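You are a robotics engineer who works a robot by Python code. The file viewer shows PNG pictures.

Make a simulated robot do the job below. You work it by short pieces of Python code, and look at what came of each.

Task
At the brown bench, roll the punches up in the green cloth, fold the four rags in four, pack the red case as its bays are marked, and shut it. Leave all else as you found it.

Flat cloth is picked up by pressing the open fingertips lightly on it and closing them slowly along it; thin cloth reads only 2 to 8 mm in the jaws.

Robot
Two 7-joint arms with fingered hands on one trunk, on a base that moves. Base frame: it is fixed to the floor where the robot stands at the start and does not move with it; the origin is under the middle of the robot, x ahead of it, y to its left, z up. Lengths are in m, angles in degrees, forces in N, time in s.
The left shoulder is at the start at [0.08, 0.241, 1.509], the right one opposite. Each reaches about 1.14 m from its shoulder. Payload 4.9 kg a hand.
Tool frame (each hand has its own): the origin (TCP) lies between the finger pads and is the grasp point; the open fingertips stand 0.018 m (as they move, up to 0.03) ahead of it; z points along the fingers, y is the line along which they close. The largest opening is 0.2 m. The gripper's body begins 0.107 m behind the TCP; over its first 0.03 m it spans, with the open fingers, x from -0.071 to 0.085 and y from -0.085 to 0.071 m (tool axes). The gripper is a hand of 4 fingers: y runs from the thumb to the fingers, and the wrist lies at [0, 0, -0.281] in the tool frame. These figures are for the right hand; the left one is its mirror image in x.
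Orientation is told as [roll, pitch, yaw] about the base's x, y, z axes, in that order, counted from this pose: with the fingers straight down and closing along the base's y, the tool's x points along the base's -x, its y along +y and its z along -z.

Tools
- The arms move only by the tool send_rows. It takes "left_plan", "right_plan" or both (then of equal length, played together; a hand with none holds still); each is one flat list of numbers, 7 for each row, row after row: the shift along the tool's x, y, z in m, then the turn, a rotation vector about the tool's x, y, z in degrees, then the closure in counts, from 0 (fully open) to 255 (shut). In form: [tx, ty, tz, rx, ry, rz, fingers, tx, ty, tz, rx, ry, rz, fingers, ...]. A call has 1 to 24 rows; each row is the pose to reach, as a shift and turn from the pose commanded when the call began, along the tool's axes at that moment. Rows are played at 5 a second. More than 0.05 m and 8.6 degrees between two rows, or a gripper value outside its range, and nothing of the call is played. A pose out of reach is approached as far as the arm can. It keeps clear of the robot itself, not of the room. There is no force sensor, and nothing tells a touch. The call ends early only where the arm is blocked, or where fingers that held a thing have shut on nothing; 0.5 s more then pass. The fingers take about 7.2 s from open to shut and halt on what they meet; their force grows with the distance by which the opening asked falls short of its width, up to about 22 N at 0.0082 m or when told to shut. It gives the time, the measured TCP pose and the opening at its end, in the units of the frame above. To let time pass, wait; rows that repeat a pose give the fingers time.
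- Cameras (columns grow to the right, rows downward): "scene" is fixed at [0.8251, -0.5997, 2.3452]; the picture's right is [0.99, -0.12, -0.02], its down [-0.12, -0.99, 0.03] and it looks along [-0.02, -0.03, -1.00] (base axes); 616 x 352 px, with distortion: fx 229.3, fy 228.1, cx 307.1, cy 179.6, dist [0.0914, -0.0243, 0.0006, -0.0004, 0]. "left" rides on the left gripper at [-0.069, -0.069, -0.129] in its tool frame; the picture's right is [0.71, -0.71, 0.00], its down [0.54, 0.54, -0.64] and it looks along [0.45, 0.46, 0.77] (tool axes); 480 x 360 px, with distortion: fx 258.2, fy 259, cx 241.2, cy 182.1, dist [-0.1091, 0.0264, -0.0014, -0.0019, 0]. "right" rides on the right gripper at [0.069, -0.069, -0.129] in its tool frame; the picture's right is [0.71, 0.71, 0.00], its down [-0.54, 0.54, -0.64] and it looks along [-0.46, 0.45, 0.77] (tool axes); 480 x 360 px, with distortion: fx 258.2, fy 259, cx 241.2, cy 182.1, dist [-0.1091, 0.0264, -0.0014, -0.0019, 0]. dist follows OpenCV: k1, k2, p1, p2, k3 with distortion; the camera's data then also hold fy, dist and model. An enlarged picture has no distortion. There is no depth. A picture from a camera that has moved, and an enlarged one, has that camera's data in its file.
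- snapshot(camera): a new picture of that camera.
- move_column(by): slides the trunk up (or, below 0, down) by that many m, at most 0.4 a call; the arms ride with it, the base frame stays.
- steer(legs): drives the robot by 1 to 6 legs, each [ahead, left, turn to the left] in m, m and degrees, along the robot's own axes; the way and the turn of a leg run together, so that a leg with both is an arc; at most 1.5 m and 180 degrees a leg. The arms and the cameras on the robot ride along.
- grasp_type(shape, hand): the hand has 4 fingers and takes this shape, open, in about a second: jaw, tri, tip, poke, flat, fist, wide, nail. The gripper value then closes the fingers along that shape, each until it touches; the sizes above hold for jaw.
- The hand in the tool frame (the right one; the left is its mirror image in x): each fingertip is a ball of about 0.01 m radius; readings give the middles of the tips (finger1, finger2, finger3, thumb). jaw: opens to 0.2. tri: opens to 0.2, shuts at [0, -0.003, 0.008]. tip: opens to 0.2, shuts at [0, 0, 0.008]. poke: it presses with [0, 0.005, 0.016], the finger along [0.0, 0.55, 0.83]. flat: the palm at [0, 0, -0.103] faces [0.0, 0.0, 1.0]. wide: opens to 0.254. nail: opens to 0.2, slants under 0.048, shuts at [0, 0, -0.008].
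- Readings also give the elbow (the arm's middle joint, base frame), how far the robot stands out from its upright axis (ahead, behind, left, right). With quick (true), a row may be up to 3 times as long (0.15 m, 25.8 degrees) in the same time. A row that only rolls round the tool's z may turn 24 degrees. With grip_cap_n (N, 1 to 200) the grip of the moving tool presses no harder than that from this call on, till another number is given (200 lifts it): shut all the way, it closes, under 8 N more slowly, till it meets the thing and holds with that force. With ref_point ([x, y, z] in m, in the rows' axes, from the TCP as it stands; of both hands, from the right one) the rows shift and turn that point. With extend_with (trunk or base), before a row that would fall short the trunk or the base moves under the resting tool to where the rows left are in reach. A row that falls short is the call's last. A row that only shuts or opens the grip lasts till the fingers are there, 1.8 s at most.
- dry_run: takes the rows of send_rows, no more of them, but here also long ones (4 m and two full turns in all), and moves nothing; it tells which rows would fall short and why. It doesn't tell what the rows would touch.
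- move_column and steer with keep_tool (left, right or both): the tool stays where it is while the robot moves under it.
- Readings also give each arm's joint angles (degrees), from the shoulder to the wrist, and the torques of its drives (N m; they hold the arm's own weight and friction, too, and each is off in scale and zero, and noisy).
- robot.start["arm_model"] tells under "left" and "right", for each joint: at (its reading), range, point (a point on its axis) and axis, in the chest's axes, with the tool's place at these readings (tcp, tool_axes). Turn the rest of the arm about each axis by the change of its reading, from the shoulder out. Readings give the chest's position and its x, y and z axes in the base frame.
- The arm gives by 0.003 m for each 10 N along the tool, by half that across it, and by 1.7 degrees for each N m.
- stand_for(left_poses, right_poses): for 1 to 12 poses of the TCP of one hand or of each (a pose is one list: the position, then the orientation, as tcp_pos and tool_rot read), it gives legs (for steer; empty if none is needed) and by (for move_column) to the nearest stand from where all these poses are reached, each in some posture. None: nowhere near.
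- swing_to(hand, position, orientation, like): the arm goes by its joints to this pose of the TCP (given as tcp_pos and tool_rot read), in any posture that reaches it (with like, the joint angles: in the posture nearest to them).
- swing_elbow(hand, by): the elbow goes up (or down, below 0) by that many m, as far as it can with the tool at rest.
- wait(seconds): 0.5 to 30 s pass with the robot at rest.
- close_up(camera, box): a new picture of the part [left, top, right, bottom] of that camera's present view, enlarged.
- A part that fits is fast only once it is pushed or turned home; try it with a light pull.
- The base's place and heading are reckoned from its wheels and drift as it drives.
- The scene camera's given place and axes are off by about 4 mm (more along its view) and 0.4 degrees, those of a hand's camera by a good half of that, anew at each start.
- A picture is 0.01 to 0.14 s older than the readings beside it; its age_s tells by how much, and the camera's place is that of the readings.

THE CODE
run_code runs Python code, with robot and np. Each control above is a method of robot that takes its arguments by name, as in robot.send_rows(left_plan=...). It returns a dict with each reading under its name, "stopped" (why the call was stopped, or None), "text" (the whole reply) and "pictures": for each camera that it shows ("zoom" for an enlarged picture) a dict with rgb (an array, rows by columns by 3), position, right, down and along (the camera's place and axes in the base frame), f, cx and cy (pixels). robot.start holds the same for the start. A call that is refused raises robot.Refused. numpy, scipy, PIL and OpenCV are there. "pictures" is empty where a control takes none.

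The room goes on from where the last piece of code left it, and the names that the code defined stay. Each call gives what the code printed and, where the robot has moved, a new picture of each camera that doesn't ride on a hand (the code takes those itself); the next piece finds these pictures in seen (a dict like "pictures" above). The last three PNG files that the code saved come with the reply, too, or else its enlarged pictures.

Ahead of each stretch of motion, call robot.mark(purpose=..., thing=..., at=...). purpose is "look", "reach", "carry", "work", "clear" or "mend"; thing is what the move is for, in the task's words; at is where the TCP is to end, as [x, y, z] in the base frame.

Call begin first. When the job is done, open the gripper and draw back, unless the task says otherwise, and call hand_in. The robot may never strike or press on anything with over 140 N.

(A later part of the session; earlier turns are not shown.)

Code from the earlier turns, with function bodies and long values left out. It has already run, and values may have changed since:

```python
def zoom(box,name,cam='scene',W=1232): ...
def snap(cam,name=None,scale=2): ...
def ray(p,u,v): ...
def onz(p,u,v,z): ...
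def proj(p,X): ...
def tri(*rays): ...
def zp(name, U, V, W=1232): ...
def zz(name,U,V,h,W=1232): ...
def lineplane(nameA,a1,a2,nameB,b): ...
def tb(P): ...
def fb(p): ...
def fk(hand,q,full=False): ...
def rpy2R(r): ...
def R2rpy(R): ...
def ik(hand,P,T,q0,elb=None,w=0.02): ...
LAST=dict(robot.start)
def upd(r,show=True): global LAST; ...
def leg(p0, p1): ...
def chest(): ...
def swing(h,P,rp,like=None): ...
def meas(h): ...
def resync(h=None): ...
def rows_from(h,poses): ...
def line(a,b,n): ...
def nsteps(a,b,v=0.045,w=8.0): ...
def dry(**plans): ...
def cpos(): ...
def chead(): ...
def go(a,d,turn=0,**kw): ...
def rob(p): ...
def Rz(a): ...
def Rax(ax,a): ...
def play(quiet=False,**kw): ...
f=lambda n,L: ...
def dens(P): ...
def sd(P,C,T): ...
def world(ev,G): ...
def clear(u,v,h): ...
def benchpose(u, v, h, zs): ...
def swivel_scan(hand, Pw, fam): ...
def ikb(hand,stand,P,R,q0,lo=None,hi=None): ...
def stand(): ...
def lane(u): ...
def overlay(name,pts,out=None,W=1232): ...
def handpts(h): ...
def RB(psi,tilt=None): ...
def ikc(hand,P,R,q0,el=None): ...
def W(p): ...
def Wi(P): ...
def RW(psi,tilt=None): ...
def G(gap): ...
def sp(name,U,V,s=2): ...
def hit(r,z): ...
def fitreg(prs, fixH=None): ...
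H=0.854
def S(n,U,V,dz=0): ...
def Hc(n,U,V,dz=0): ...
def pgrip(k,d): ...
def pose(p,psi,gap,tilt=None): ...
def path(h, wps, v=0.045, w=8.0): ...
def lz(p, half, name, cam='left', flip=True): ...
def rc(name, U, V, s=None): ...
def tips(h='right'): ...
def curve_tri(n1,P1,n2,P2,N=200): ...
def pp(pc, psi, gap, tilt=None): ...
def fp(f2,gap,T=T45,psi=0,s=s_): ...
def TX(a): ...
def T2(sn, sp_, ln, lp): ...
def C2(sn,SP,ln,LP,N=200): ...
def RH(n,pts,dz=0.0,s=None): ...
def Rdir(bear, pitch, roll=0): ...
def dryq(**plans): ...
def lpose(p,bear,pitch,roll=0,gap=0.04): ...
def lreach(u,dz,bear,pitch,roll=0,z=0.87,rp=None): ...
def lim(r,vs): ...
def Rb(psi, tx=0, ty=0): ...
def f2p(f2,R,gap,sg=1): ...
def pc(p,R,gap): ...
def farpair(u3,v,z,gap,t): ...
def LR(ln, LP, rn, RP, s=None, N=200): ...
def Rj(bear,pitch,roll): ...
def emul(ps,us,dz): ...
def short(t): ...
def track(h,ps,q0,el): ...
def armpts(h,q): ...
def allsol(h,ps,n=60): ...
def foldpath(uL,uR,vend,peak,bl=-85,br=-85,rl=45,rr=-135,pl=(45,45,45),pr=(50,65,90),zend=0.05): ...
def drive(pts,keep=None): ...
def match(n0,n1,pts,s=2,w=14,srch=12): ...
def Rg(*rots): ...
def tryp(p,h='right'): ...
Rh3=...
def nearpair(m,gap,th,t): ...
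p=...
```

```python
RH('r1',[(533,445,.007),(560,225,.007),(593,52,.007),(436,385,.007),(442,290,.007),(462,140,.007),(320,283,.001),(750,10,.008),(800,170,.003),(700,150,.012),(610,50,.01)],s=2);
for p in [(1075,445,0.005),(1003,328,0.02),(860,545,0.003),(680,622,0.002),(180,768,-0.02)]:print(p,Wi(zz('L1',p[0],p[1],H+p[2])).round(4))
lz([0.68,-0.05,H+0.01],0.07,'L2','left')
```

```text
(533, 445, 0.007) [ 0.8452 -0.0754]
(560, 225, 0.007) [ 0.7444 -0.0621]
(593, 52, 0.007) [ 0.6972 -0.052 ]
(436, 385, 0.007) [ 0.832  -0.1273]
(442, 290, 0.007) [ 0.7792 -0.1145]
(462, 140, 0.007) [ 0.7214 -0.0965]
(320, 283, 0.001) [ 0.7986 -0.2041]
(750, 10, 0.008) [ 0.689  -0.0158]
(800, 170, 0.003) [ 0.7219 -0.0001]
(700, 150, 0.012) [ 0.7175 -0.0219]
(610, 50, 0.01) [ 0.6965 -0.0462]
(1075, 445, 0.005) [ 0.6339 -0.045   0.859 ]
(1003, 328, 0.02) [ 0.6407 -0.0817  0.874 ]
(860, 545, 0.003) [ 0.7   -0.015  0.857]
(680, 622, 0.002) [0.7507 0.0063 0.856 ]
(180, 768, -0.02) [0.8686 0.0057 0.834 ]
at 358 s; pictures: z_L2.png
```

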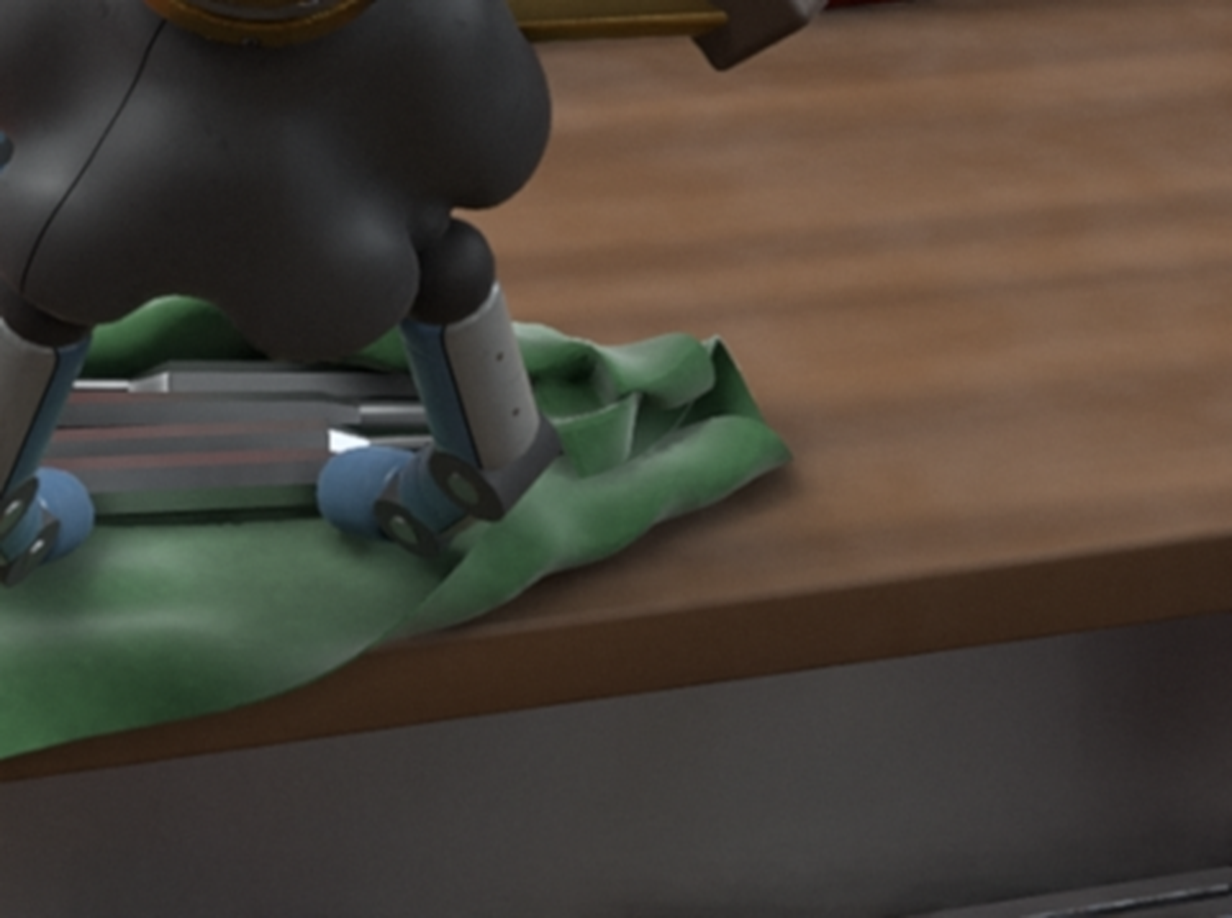

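```python
robot.mark(purpose='mend',thing='near corner of the green cloth',at=W([0.62,0.02,0.90]).tolist())
for yz in (12,5,-5):
  Rh4=Rg(('z',yz),('x',-8),('y',34),('z',-90))
  p=path('right',[(nearpair([0.777,-0.04,0.89],0.083,-6,-33),2),f2p([0.745,-0.026,0.888],Rh4,0.09),(f2p([0.738,-0.027,0.8645],Rh4,0.09),2),(f2p([0.682,-0.036,0.864],Rh4,0.09),6),(f2p([0.664,-0.040,0.882],Rh4,0.09),3),(f2p([0.650,-0.02,0.884],Rh4,0.09),2),(f2p([0.640,0.015,0.868],Rh4,0.09),3)])
  if tryp(p):
    print(yz);play(right=p);break
lz([0.72,-0.05,H+0.01],0.15,'L1','left');snap('right','r1')
```

```text
12
right t 362.8 tcp [0.6178 0.0173 0.9039] err [ 1.1  0.4 -0.8] gap 0.0882 q [-14.9, -61.9, 42.8, 125.5, 37.2, -110.0, 12.5]
at 363 s; pictures: scene, z_L1.png, s_r1.png
```

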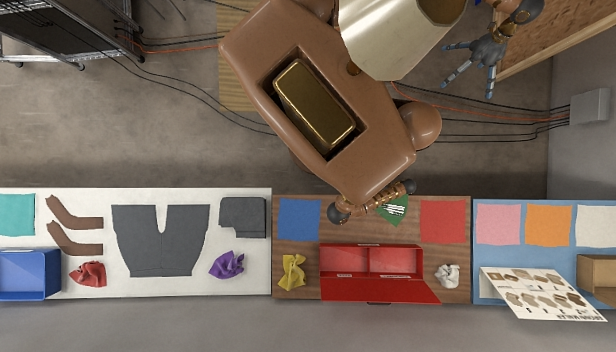

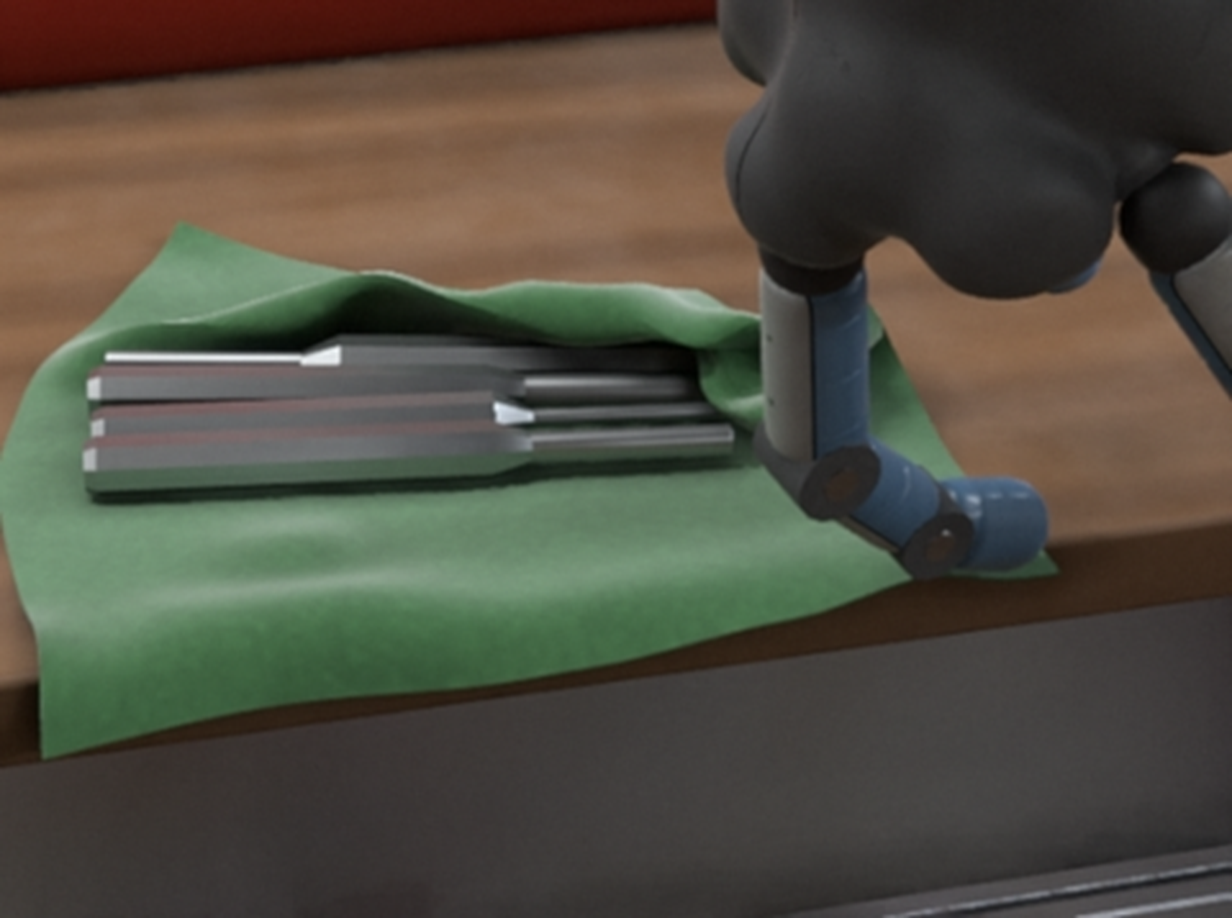

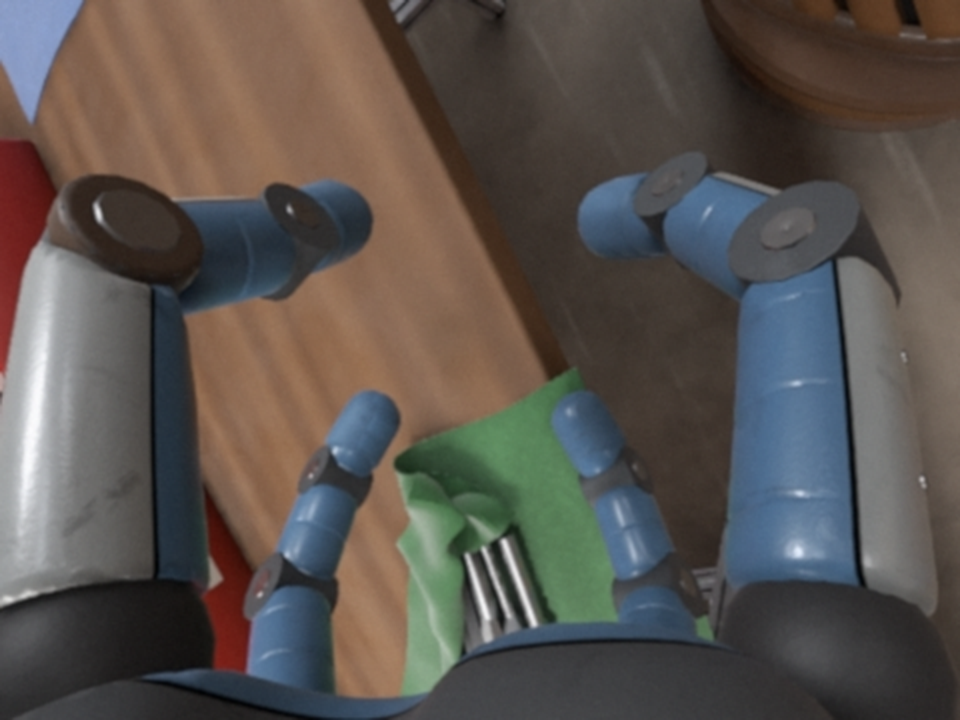

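```python
robot.mark(purpose='work',thing='punches',at=W([0.772,-0.05,0.87]).tolist())
def npz(m,gap,th,dzp):
    a=(gap/2+0.0095)/np.sqrt(2);return nearpair(m,gap,th,-np.degrees(np.arcsin(dzp/(2*a))))
m=[0.772,-0.011]
p=path('right',[(f2p([0.68,0.02,0.91],Rh4,0.075),3),npz([*m,0.895],0.034,-8,0.005),(npz([*m,0.867],0.033,-8,0.005),3),(npz([*m,0.859],0.033,-8,0.005),2),(npz([*m,0.859],0.062,-2,0.005),7)])
if tryp(p):play(right=p);print(np.array(LAST['right_fingertips'])*1000)
lz([0.75,-0.07,H+0.01],0.15,'L1','left');snap('right','r1')
```

```text
right t 367.5 tcp [ 0.7897 -0.0334  0.8689] err [ 0.9 -0.  -0.6] gap 0.0645 q [-8.4, -53.2, 57.4, 117.6, 38.1, -84.4, -40.6]
[[ 34.1  -0.1   4.7]
 [  0.   34.1   5.1]
 [-33.7   0.    5.2]
 [  0.3 -35.9   5.5]]
at 368 s; pictures: scene, z_L1.png, s_r1.png
```

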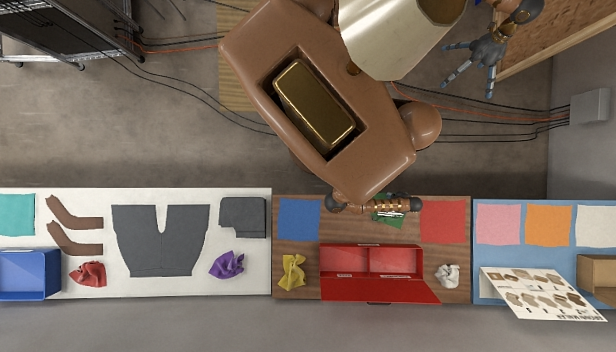

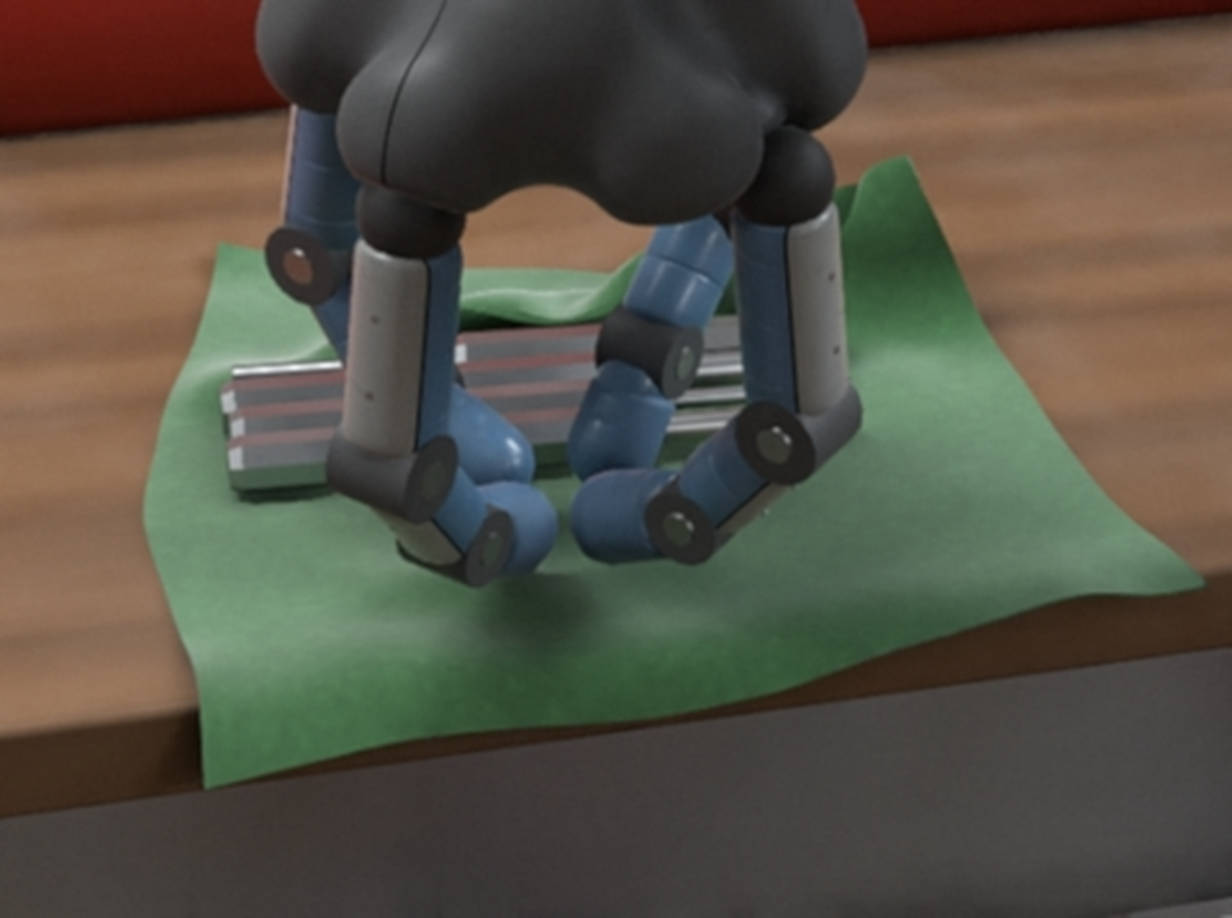

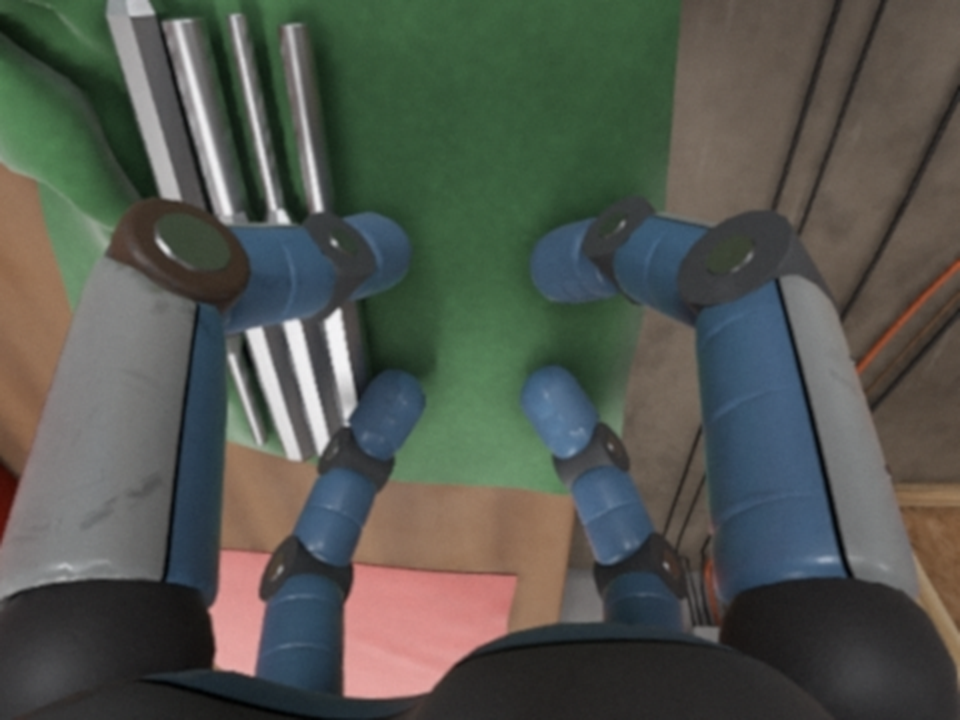

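```python
RH('r1',[(293,25,.007),(315,200,.007),(345,400,.007),(132,5,.007),(262,442,.007),(300,458,.007),(680,5,0),(668,200,0),(625,420,0)],s=2);
for p in [(1205,587,0),(1090,597,0),(985,325,0.002),(908,157,0.03),(218,243,0),(232,465,0.007),(205,785,-0.02),(200,690,0),(860,660,-0.005)]:print(p,Wi(zz('L1',p[0],p[1],H+p[2])).round(4))
lz([0.76,-0.12,H],0.16,'S1','scene')
```

```text
(293, 25, 0.007) [ 0.6833 -0.0811]
(315, 200, 0.007) [ 0.7274 -0.0857]
(345, 400, 0.007) [ 0.8063 -0.0933]
(132, 5, 0.007) [ 0.676  -0.1213]
(262, 442, 0.007) [ 0.8332 -0.1365]
(300, 458, 0.007) [ 0.8424 -0.1218]
(680, 5, 0) [0.6823 0.0104]
(668, 200, 0) [0.7304 0.015 ]
(625, 420, 0) [0.8192 0.0145]
(1205, 587, 0) [0.6242 0.0113 0.854 ]
(1090, 597, 0) [0.6525 0.009  0.854 ]
(985, 325, 0.002) [ 0.6315 -0.1245  0.856 ]
(908, 157, 0.03) [ 0.6383 -0.1731  0.884 ]
(218, 243, 0) [ 0.8215 -0.2253  0.854 ]
(232, 465, 0.007) [ 0.8407 -0.0893  0.861 ]
(205, 785, -0.02) [0.8647 0.0072 0.834 ]
(200, 690, 0) [ 0.8635 -0.0016  0.854 ]
(860, 660, -0.005) [0.7113 0.0149 0.849 ]
at 368 s; pictures: z_S1.png
```

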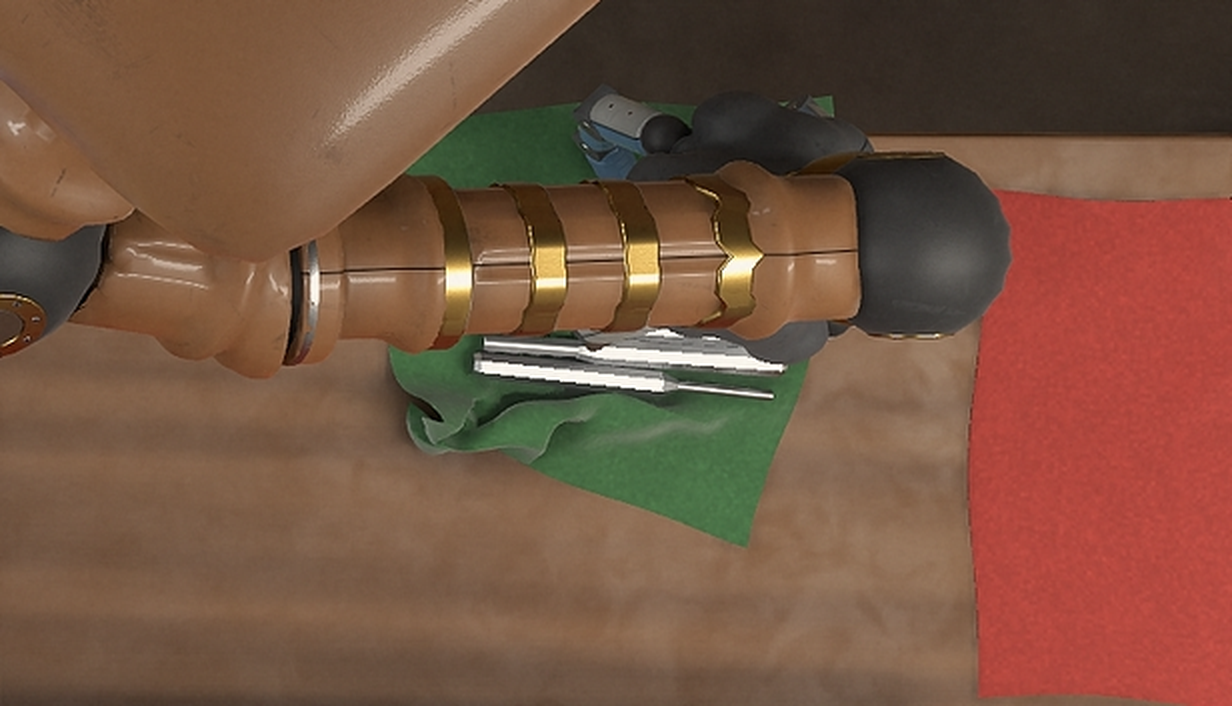

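```python
p=path('right',[(npz([*m,0.8565],0.062,-2,0.0075),1),(npz([*m,0.8565],0.079,8,0.0075),6)])
if tryp(p):play(right=p);print(np.array(LAST['right_fingertips'])*1000)
p=path('right',[(npz([0.772,-0.008,0.875],0.076,8,0.0075),2),(npz([0.772,-0.02,0.91],0.06,8,0.0075),2),pc([0.765,-0.13,H+0.075],Rb(-45,0),0.055)])
if tryp(p):play(right=p)
lz([0.75,-0.09,H+0.01],0.15,'L1','left');snap('right','r1');lz([0.76,-0.12,H],0.16,'S1','scene')
```

```text
right t 370.0 tcp [ 0.7961 -0.0387  0.8731] err [1.8 0.  4.9] gap 0.0837 q [-8.1, -53.1, 57.8, 117.9, 37.3, -83.4, -50.8]
[[ 50.5   1.5   7.5]
 [  0.6  52.    7.8]
 [-49.    0.    8.3]
 [  0.2 -52.3   7.6]]
right t 372.4 tcp [ 0.7831 -0.1257  0.9355] err [ 0.2 -1.1 -1.5] gap 0.0558 q [-8.9, -53.0, 74.6, 112.3, 50.3, -91.6, -57.3]
at 372 s; pictures: scene, z_L1.png, s_r1.png, z_S1.png
```

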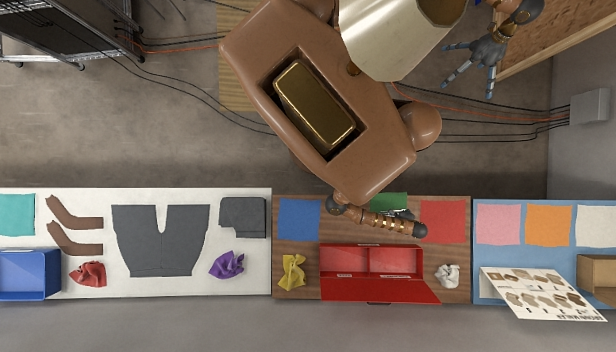

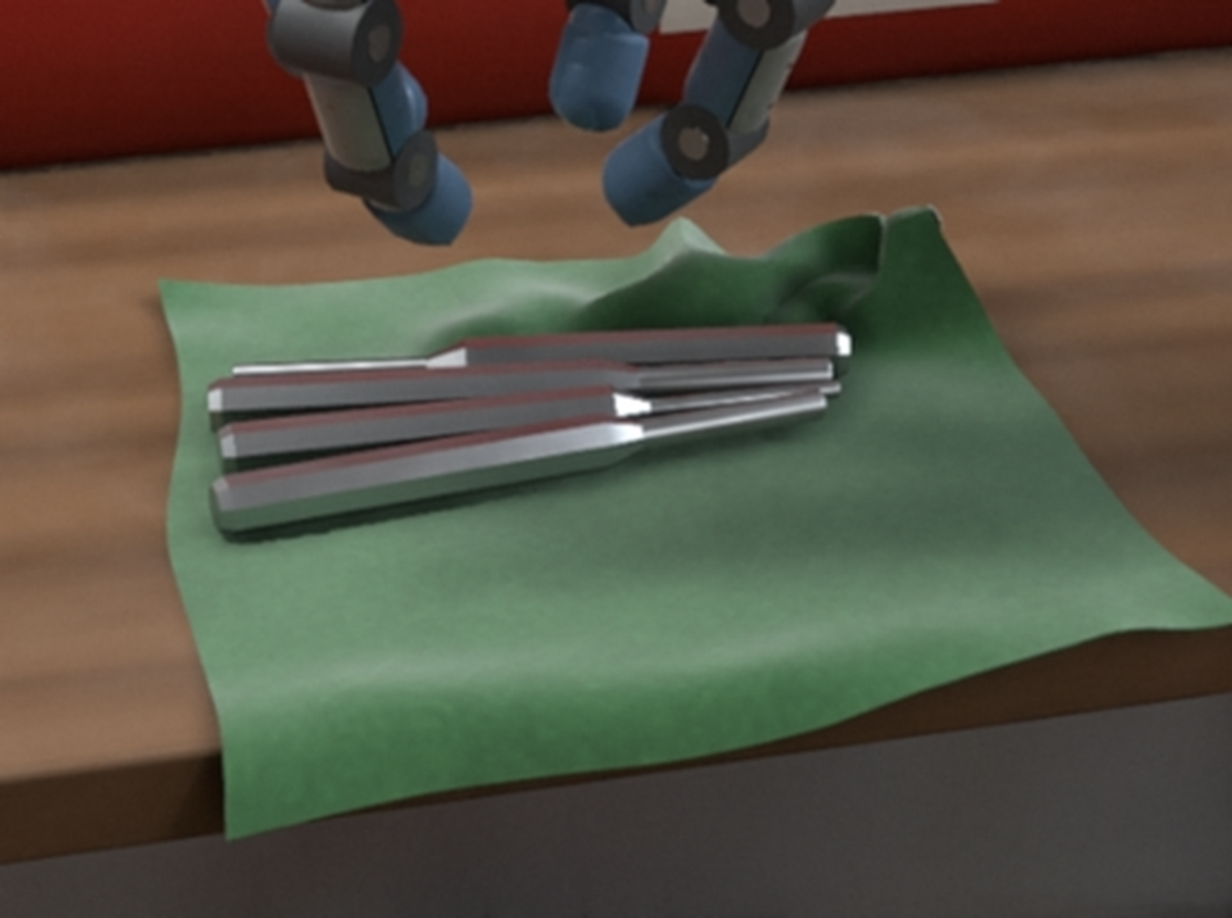

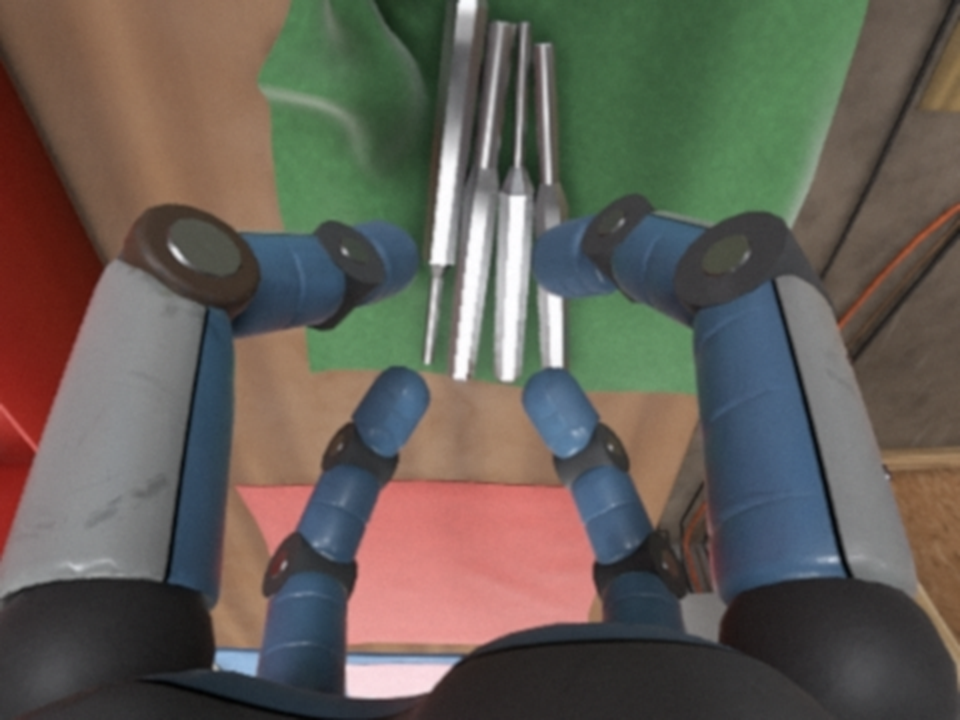

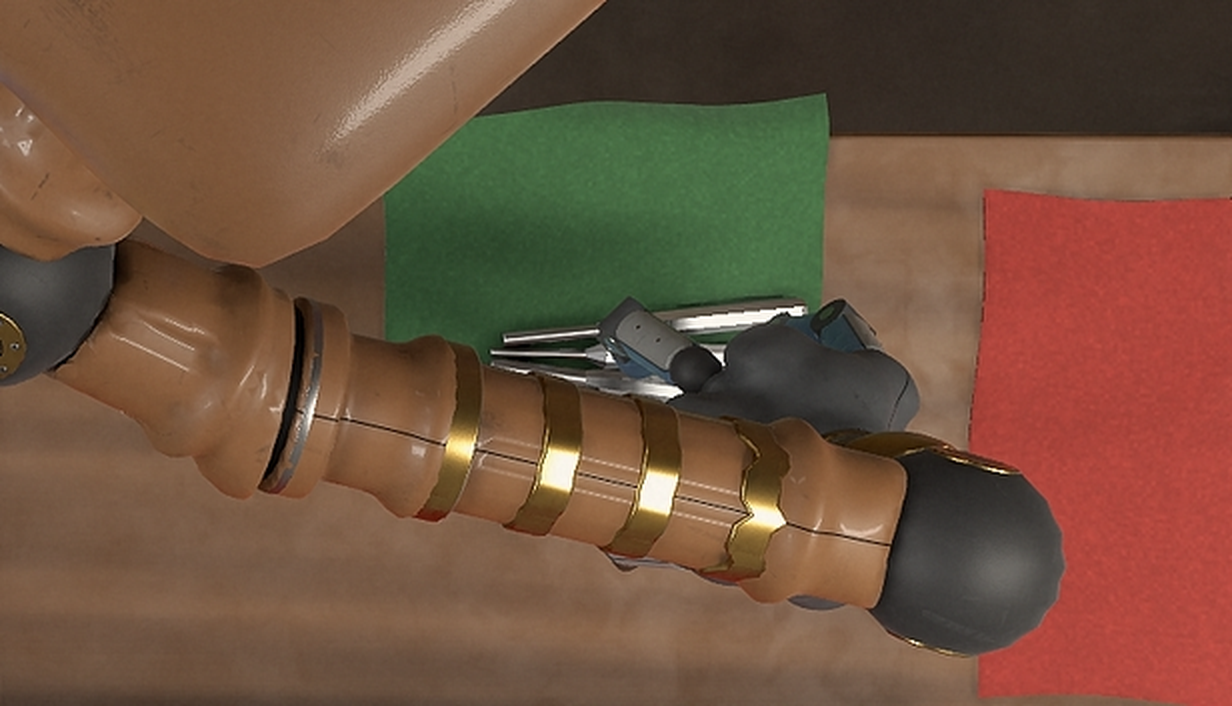

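```python
RH('r1',[(544,45,.007),(550,200,.007),(553,365,.007),(468,5,.007),(441,265,.007),(428,362,.007),(460,378,.007),(508,380,.007),(310,370,0),(694,392,0),(272,150,0.002),(260,88,0.015)],s=2);
for p in [(1228,620,0),(990,335,0.002),(935,208,0.03),(160,280,0),(165,530,0),(220,720,0)]:print(p,Wi(zz('L1',p[0],p[1],H+p[2])).round(4))
print(S('S1',387,200),S('S1',387,330),S('S1',828,150),S('S1',822,290),S('S1',805,308,0.007),S('S1',492,353,.007))
```

```text
(544, 45, 0.007) [ 0.6915 -0.1089]
(550, 200, 0.007) [ 0.7483 -0.103 ]
(553, 365, 0.007) [ 0.836  -0.0947]
(468, 5, 0.007) [ 0.6794 -0.1351]
(441, 265, 0.007) [ 0.7783 -0.1491]
(428, 362, 0.007) [ 0.8339 -0.1588]
(460, 378, 0.007) [ 0.8448 -0.1428]
(508, 380, 0.007) [ 0.8462 -0.1176]
(310, 370, 0) [ 0.8452 -0.2243]
(694, 392, 0) [ 0.862  -0.0111]
(272, 150, 0.002) [ 0.7282 -0.2147]
(260, 88, 0.015) [ 0.7025 -0.2086]
(1228, 620, 0) [0.625  0.0076 0.854 ]
(990, 335, 0.002) [ 0.6326 -0.1401  0.856 ]
(935, 208, 0.03) [ 0.6419 -0.1624  0.884 ]
(160, 280, 0) [ 0.8412 -0.2285  0.854 ]
(165, 530, 0) [ 0.8606 -0.0934  0.854 ]
(220, 720, 0) [ 0.8616 -0.0064  0.854 ]
[ 0.629  -0.0364  0.854 ] [ 0.6297 -0.1062  0.854 ] [ 0.8624 -0.009   0.854 ] [ 0.8603 -0.0838  0.854 ] [ 0.8487 -0.0923  0.861 ] [ 0.6837 -0.1171  0.861 ]
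at 372 s; pictures: none, as the robot has not moved
```

```python
robot.mark(purpose='work',thing='punches',at=W([0.755,-0.127,0.872]).tolist())
c=[0.772,-0.126]
p=path('right',[(pose([*c,H+0.05],-44,0.112),11),(pose([*c,0.880],-44,0.112),2),(pose([*c,0.8715],-44,0.112),2),(pose([*c,0.8712],-43,0.082),6),(pose([*c,0.8700],-42,0.055),5)])
if tryp(p):play(right=p,grip_cap_n=16);print(np.array(LAST['right_fingertips'])*1000)
lz([0.76,-0.12,H+0.01],0.13,'L1','left');snap('right','r1')
```

```text
right t 378.8 tcp [ 0.7908 -0.1205  0.8721] err [1.  0.1 2.1] gap 0.0786 q [-10.0, -50.7, 70.3, 105.7, 47.2, -85.2, -61.3]
[[ 46.    1.5   6.7]
 [  1.2  44.6   7. ]
 [-43.4  -1.2   6.6]
 [  0.4 -46.8   7.9]]
at 379 s; pictures: scene, z_L1.png, s_r1.png
```

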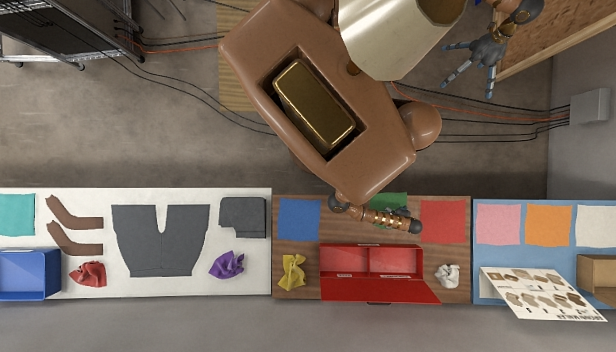

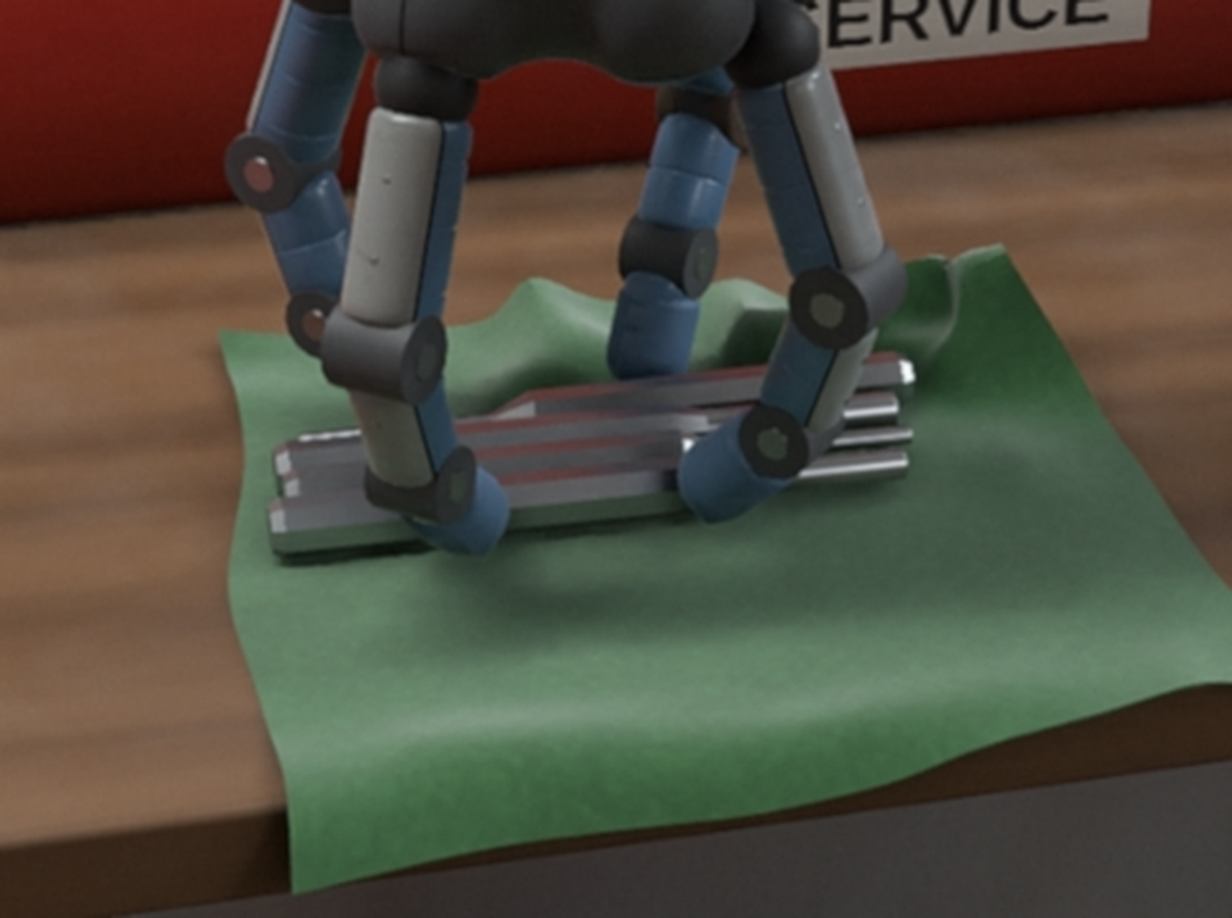

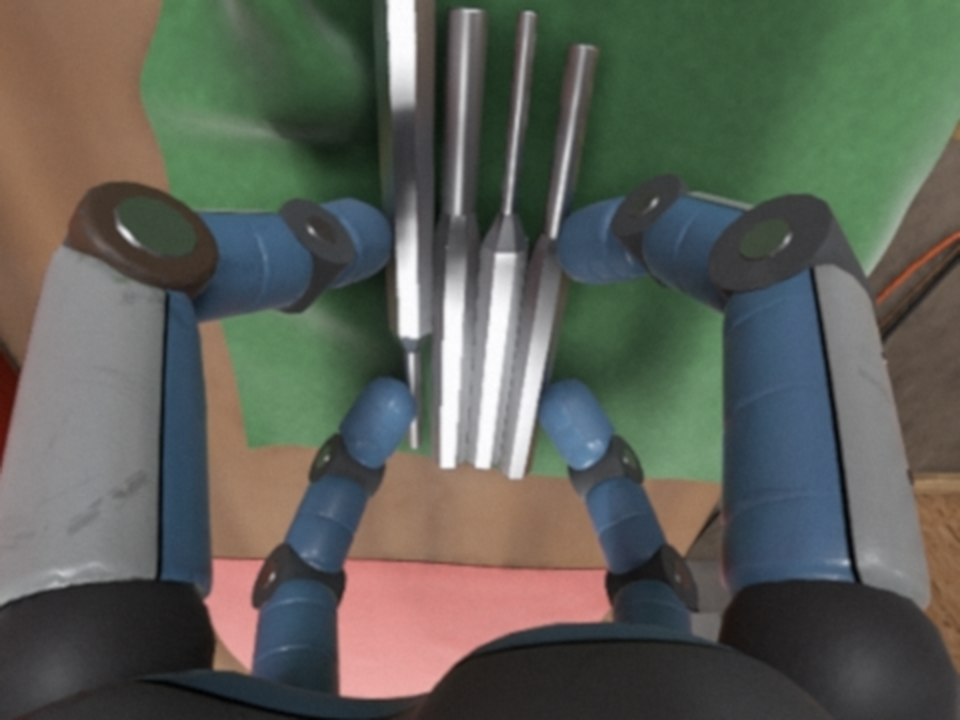

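```python
p=path('right',[(pose([*c,0.8755],-42,0.055),2),(pose([0.752,-0.127,0.8755],-42,0.055),5),(pose([0.752,-0.127,0.872],-42,0.055),2)])
if tryp(p):play(right=p);print(np.array(LAST['right_fingertips'])*1000)
p=path('right',[(pose([0.752,-0.127,0.873],-42,0.095),8),(pose([0.752,-0.127,0.91],-42,0.10),3),pc([0.72,-0.16,H+0.08],Rb(-45,0),0.07)])
if tryp(p):play(right=p)
lz([0.74,-0.12,H+0.01],0.14,'L1','left');snap('right','r1');lz([0.76,-0.12,H],0.16,'S1','scene')
```

```text
right t 380.9 tcp [ 0.77   -0.1216  0.8744] err [0.3 0.1 2.4] gap 0.0717 q [-7.5, -51.8, 69.0, 106.9, 47.5, -85.2, -62.3]
[[ 41.7   4.8   6.2]
 [  4.   40.    5.5]
 [-39.1  -5.1   6.3]
 [ -0.1 -41.6   6.3]]
right t 384.9 tcp [ 0.7381 -0.1546  0.9417] err [ 0.3  0.1 -0.3] gap 0.0747 q [-3.8, -54.0, 75.6, 111.4, 51.6, -91.3, -63.8]
at 385 s; pictures: scene, z_L1.png, s_r1.png, z_S1.png
```

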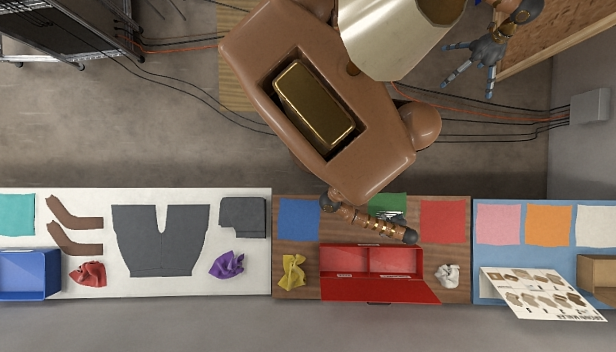

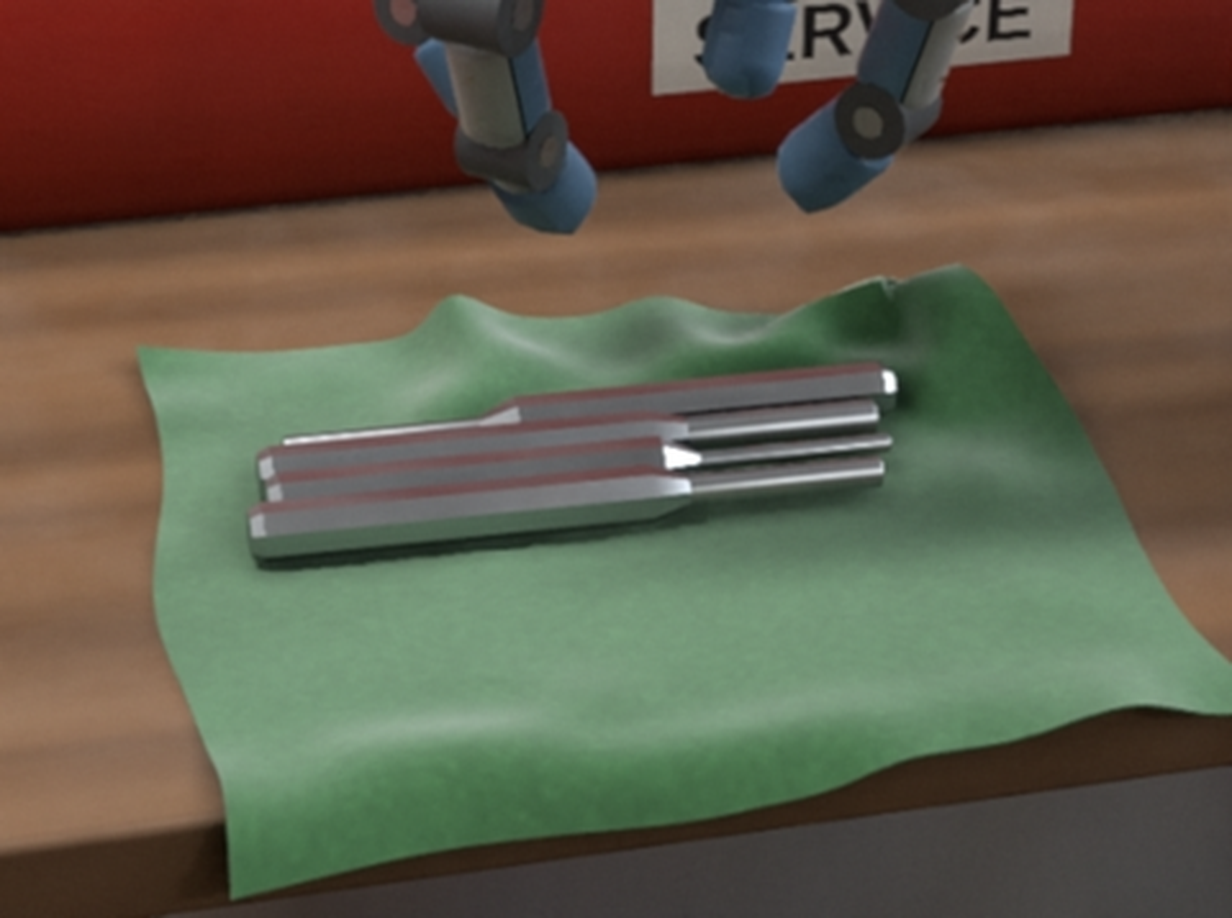

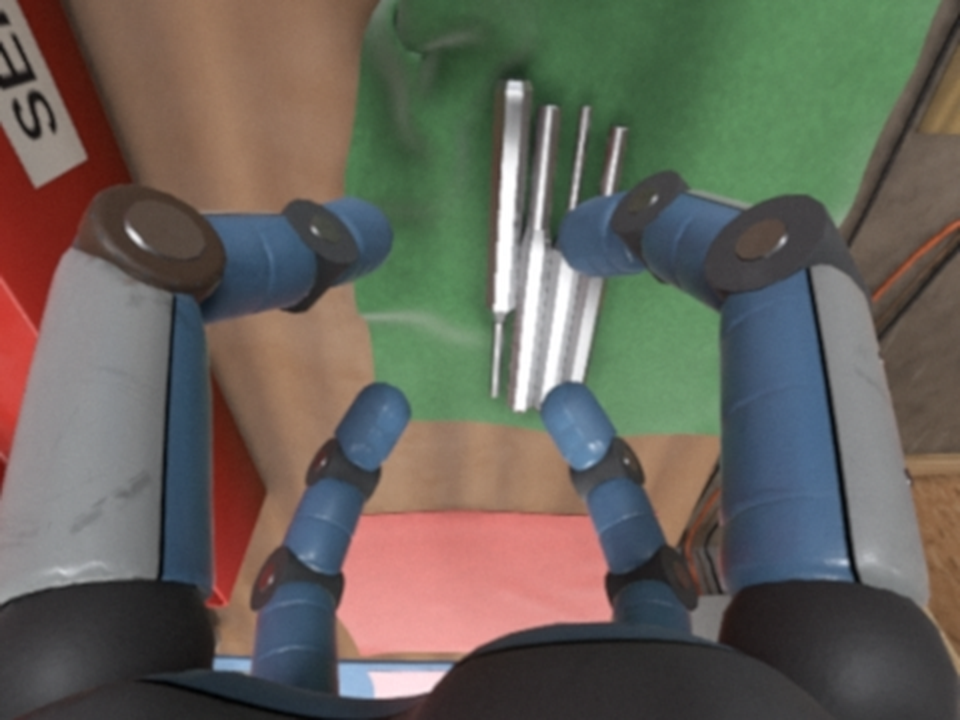

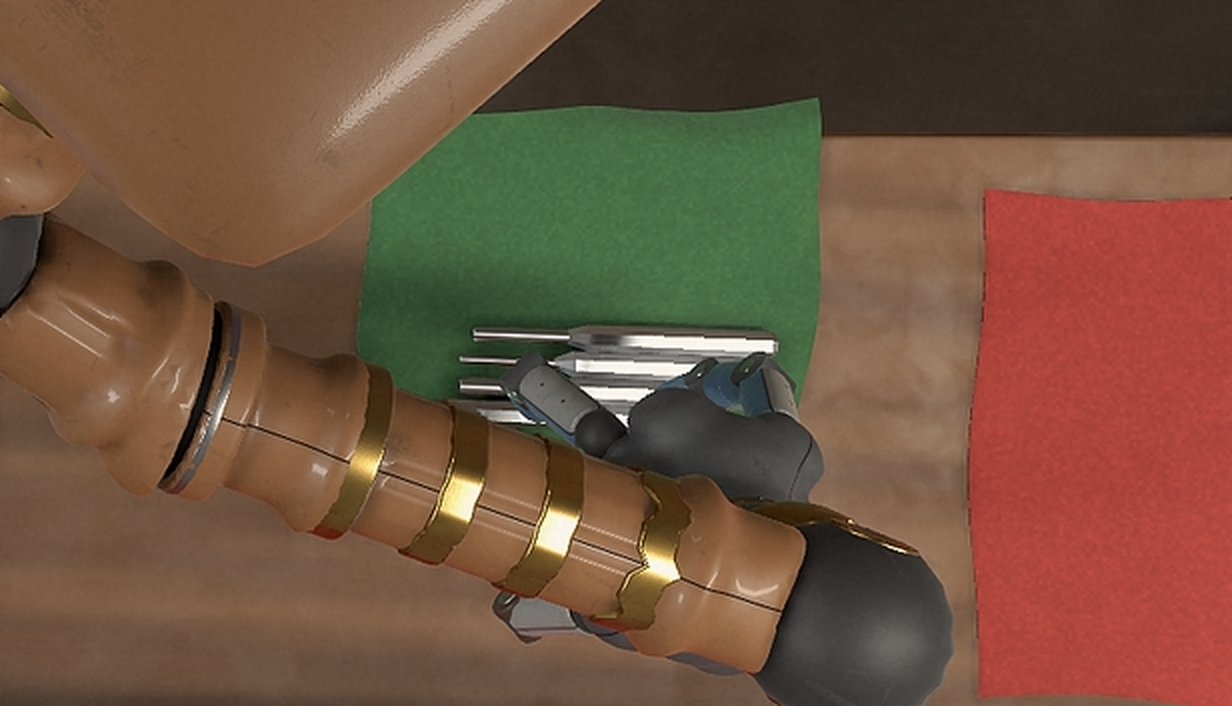

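```python
RH('r1',[(620,128,.007),(578,380,.007),(516,85,.007),(502,312,.007),(495,395,.007),(520,408,.007),(378,418,0),(718,434,0)],s=2);
LR('L1',[(140,347),(300,350),(410,335),(457,296),(520,316),(590,315),(660,297),(740,315),(790,312),(860,283),(885,278),(960,266),(1000,305)],'r1',[(373,370),(364,317),(356,300),(345,190),(352,130),(360,60),(372,15)],s=2);
lz([0.66,-0.19,H+0.01],0.06,'L2','left');zoom([130,0,290,120],'r2','right');lz([0.70,-0.17,H],0.10,'S1','scene')
```

```text
(620, 128, 0.007) [ 0.6759 -0.1057]
(578, 380, 0.007) [ 0.8069 -0.1073]
(516, 85, 0.007) [ 0.661  -0.1469]
(502, 312, 0.007) [ 0.7627 -0.1499]
(495, 395, 0.007) [ 0.8181 -0.1524]
(520, 408, 0.007) [ 0.8282 -0.138 ]
(378, 418, 0) [ 0.8439 -0.2221]
(718, 434, 0) [ 0.8591 -0.0098]
(373, 370) [ 0.8067 -0.2202 -0.0008] 0.0001 [277. 350.]
(364, 317) [ 0.7708 -0.2199 -0.0005] 0.0 [407. 335.]
(356, 300) [ 0.7546 -0.2197  0.0087] 0.0001 [466. 299.]
(345, 190) [ 0.7027 -0.2178  0.0036] 0.0 [652. 299.]
(352, 130) [ 0.6791 -0.2122 -0.0013] 0.0002 [741. 315.]
(360, 60) [ 0.6519 -0.2037  0.0075] 0.0002 [846. 289.]
(372, 15) [ 0.637  -0.1964  0.0135] 0.0003 [907. 274.]
r2 {'f': 703.6, 'cx': 330.6, 'cy': 528.1} (358, 480, 3)
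at 385 s; pictures: z_L2.png, z_r2.png, z_S1.png
```

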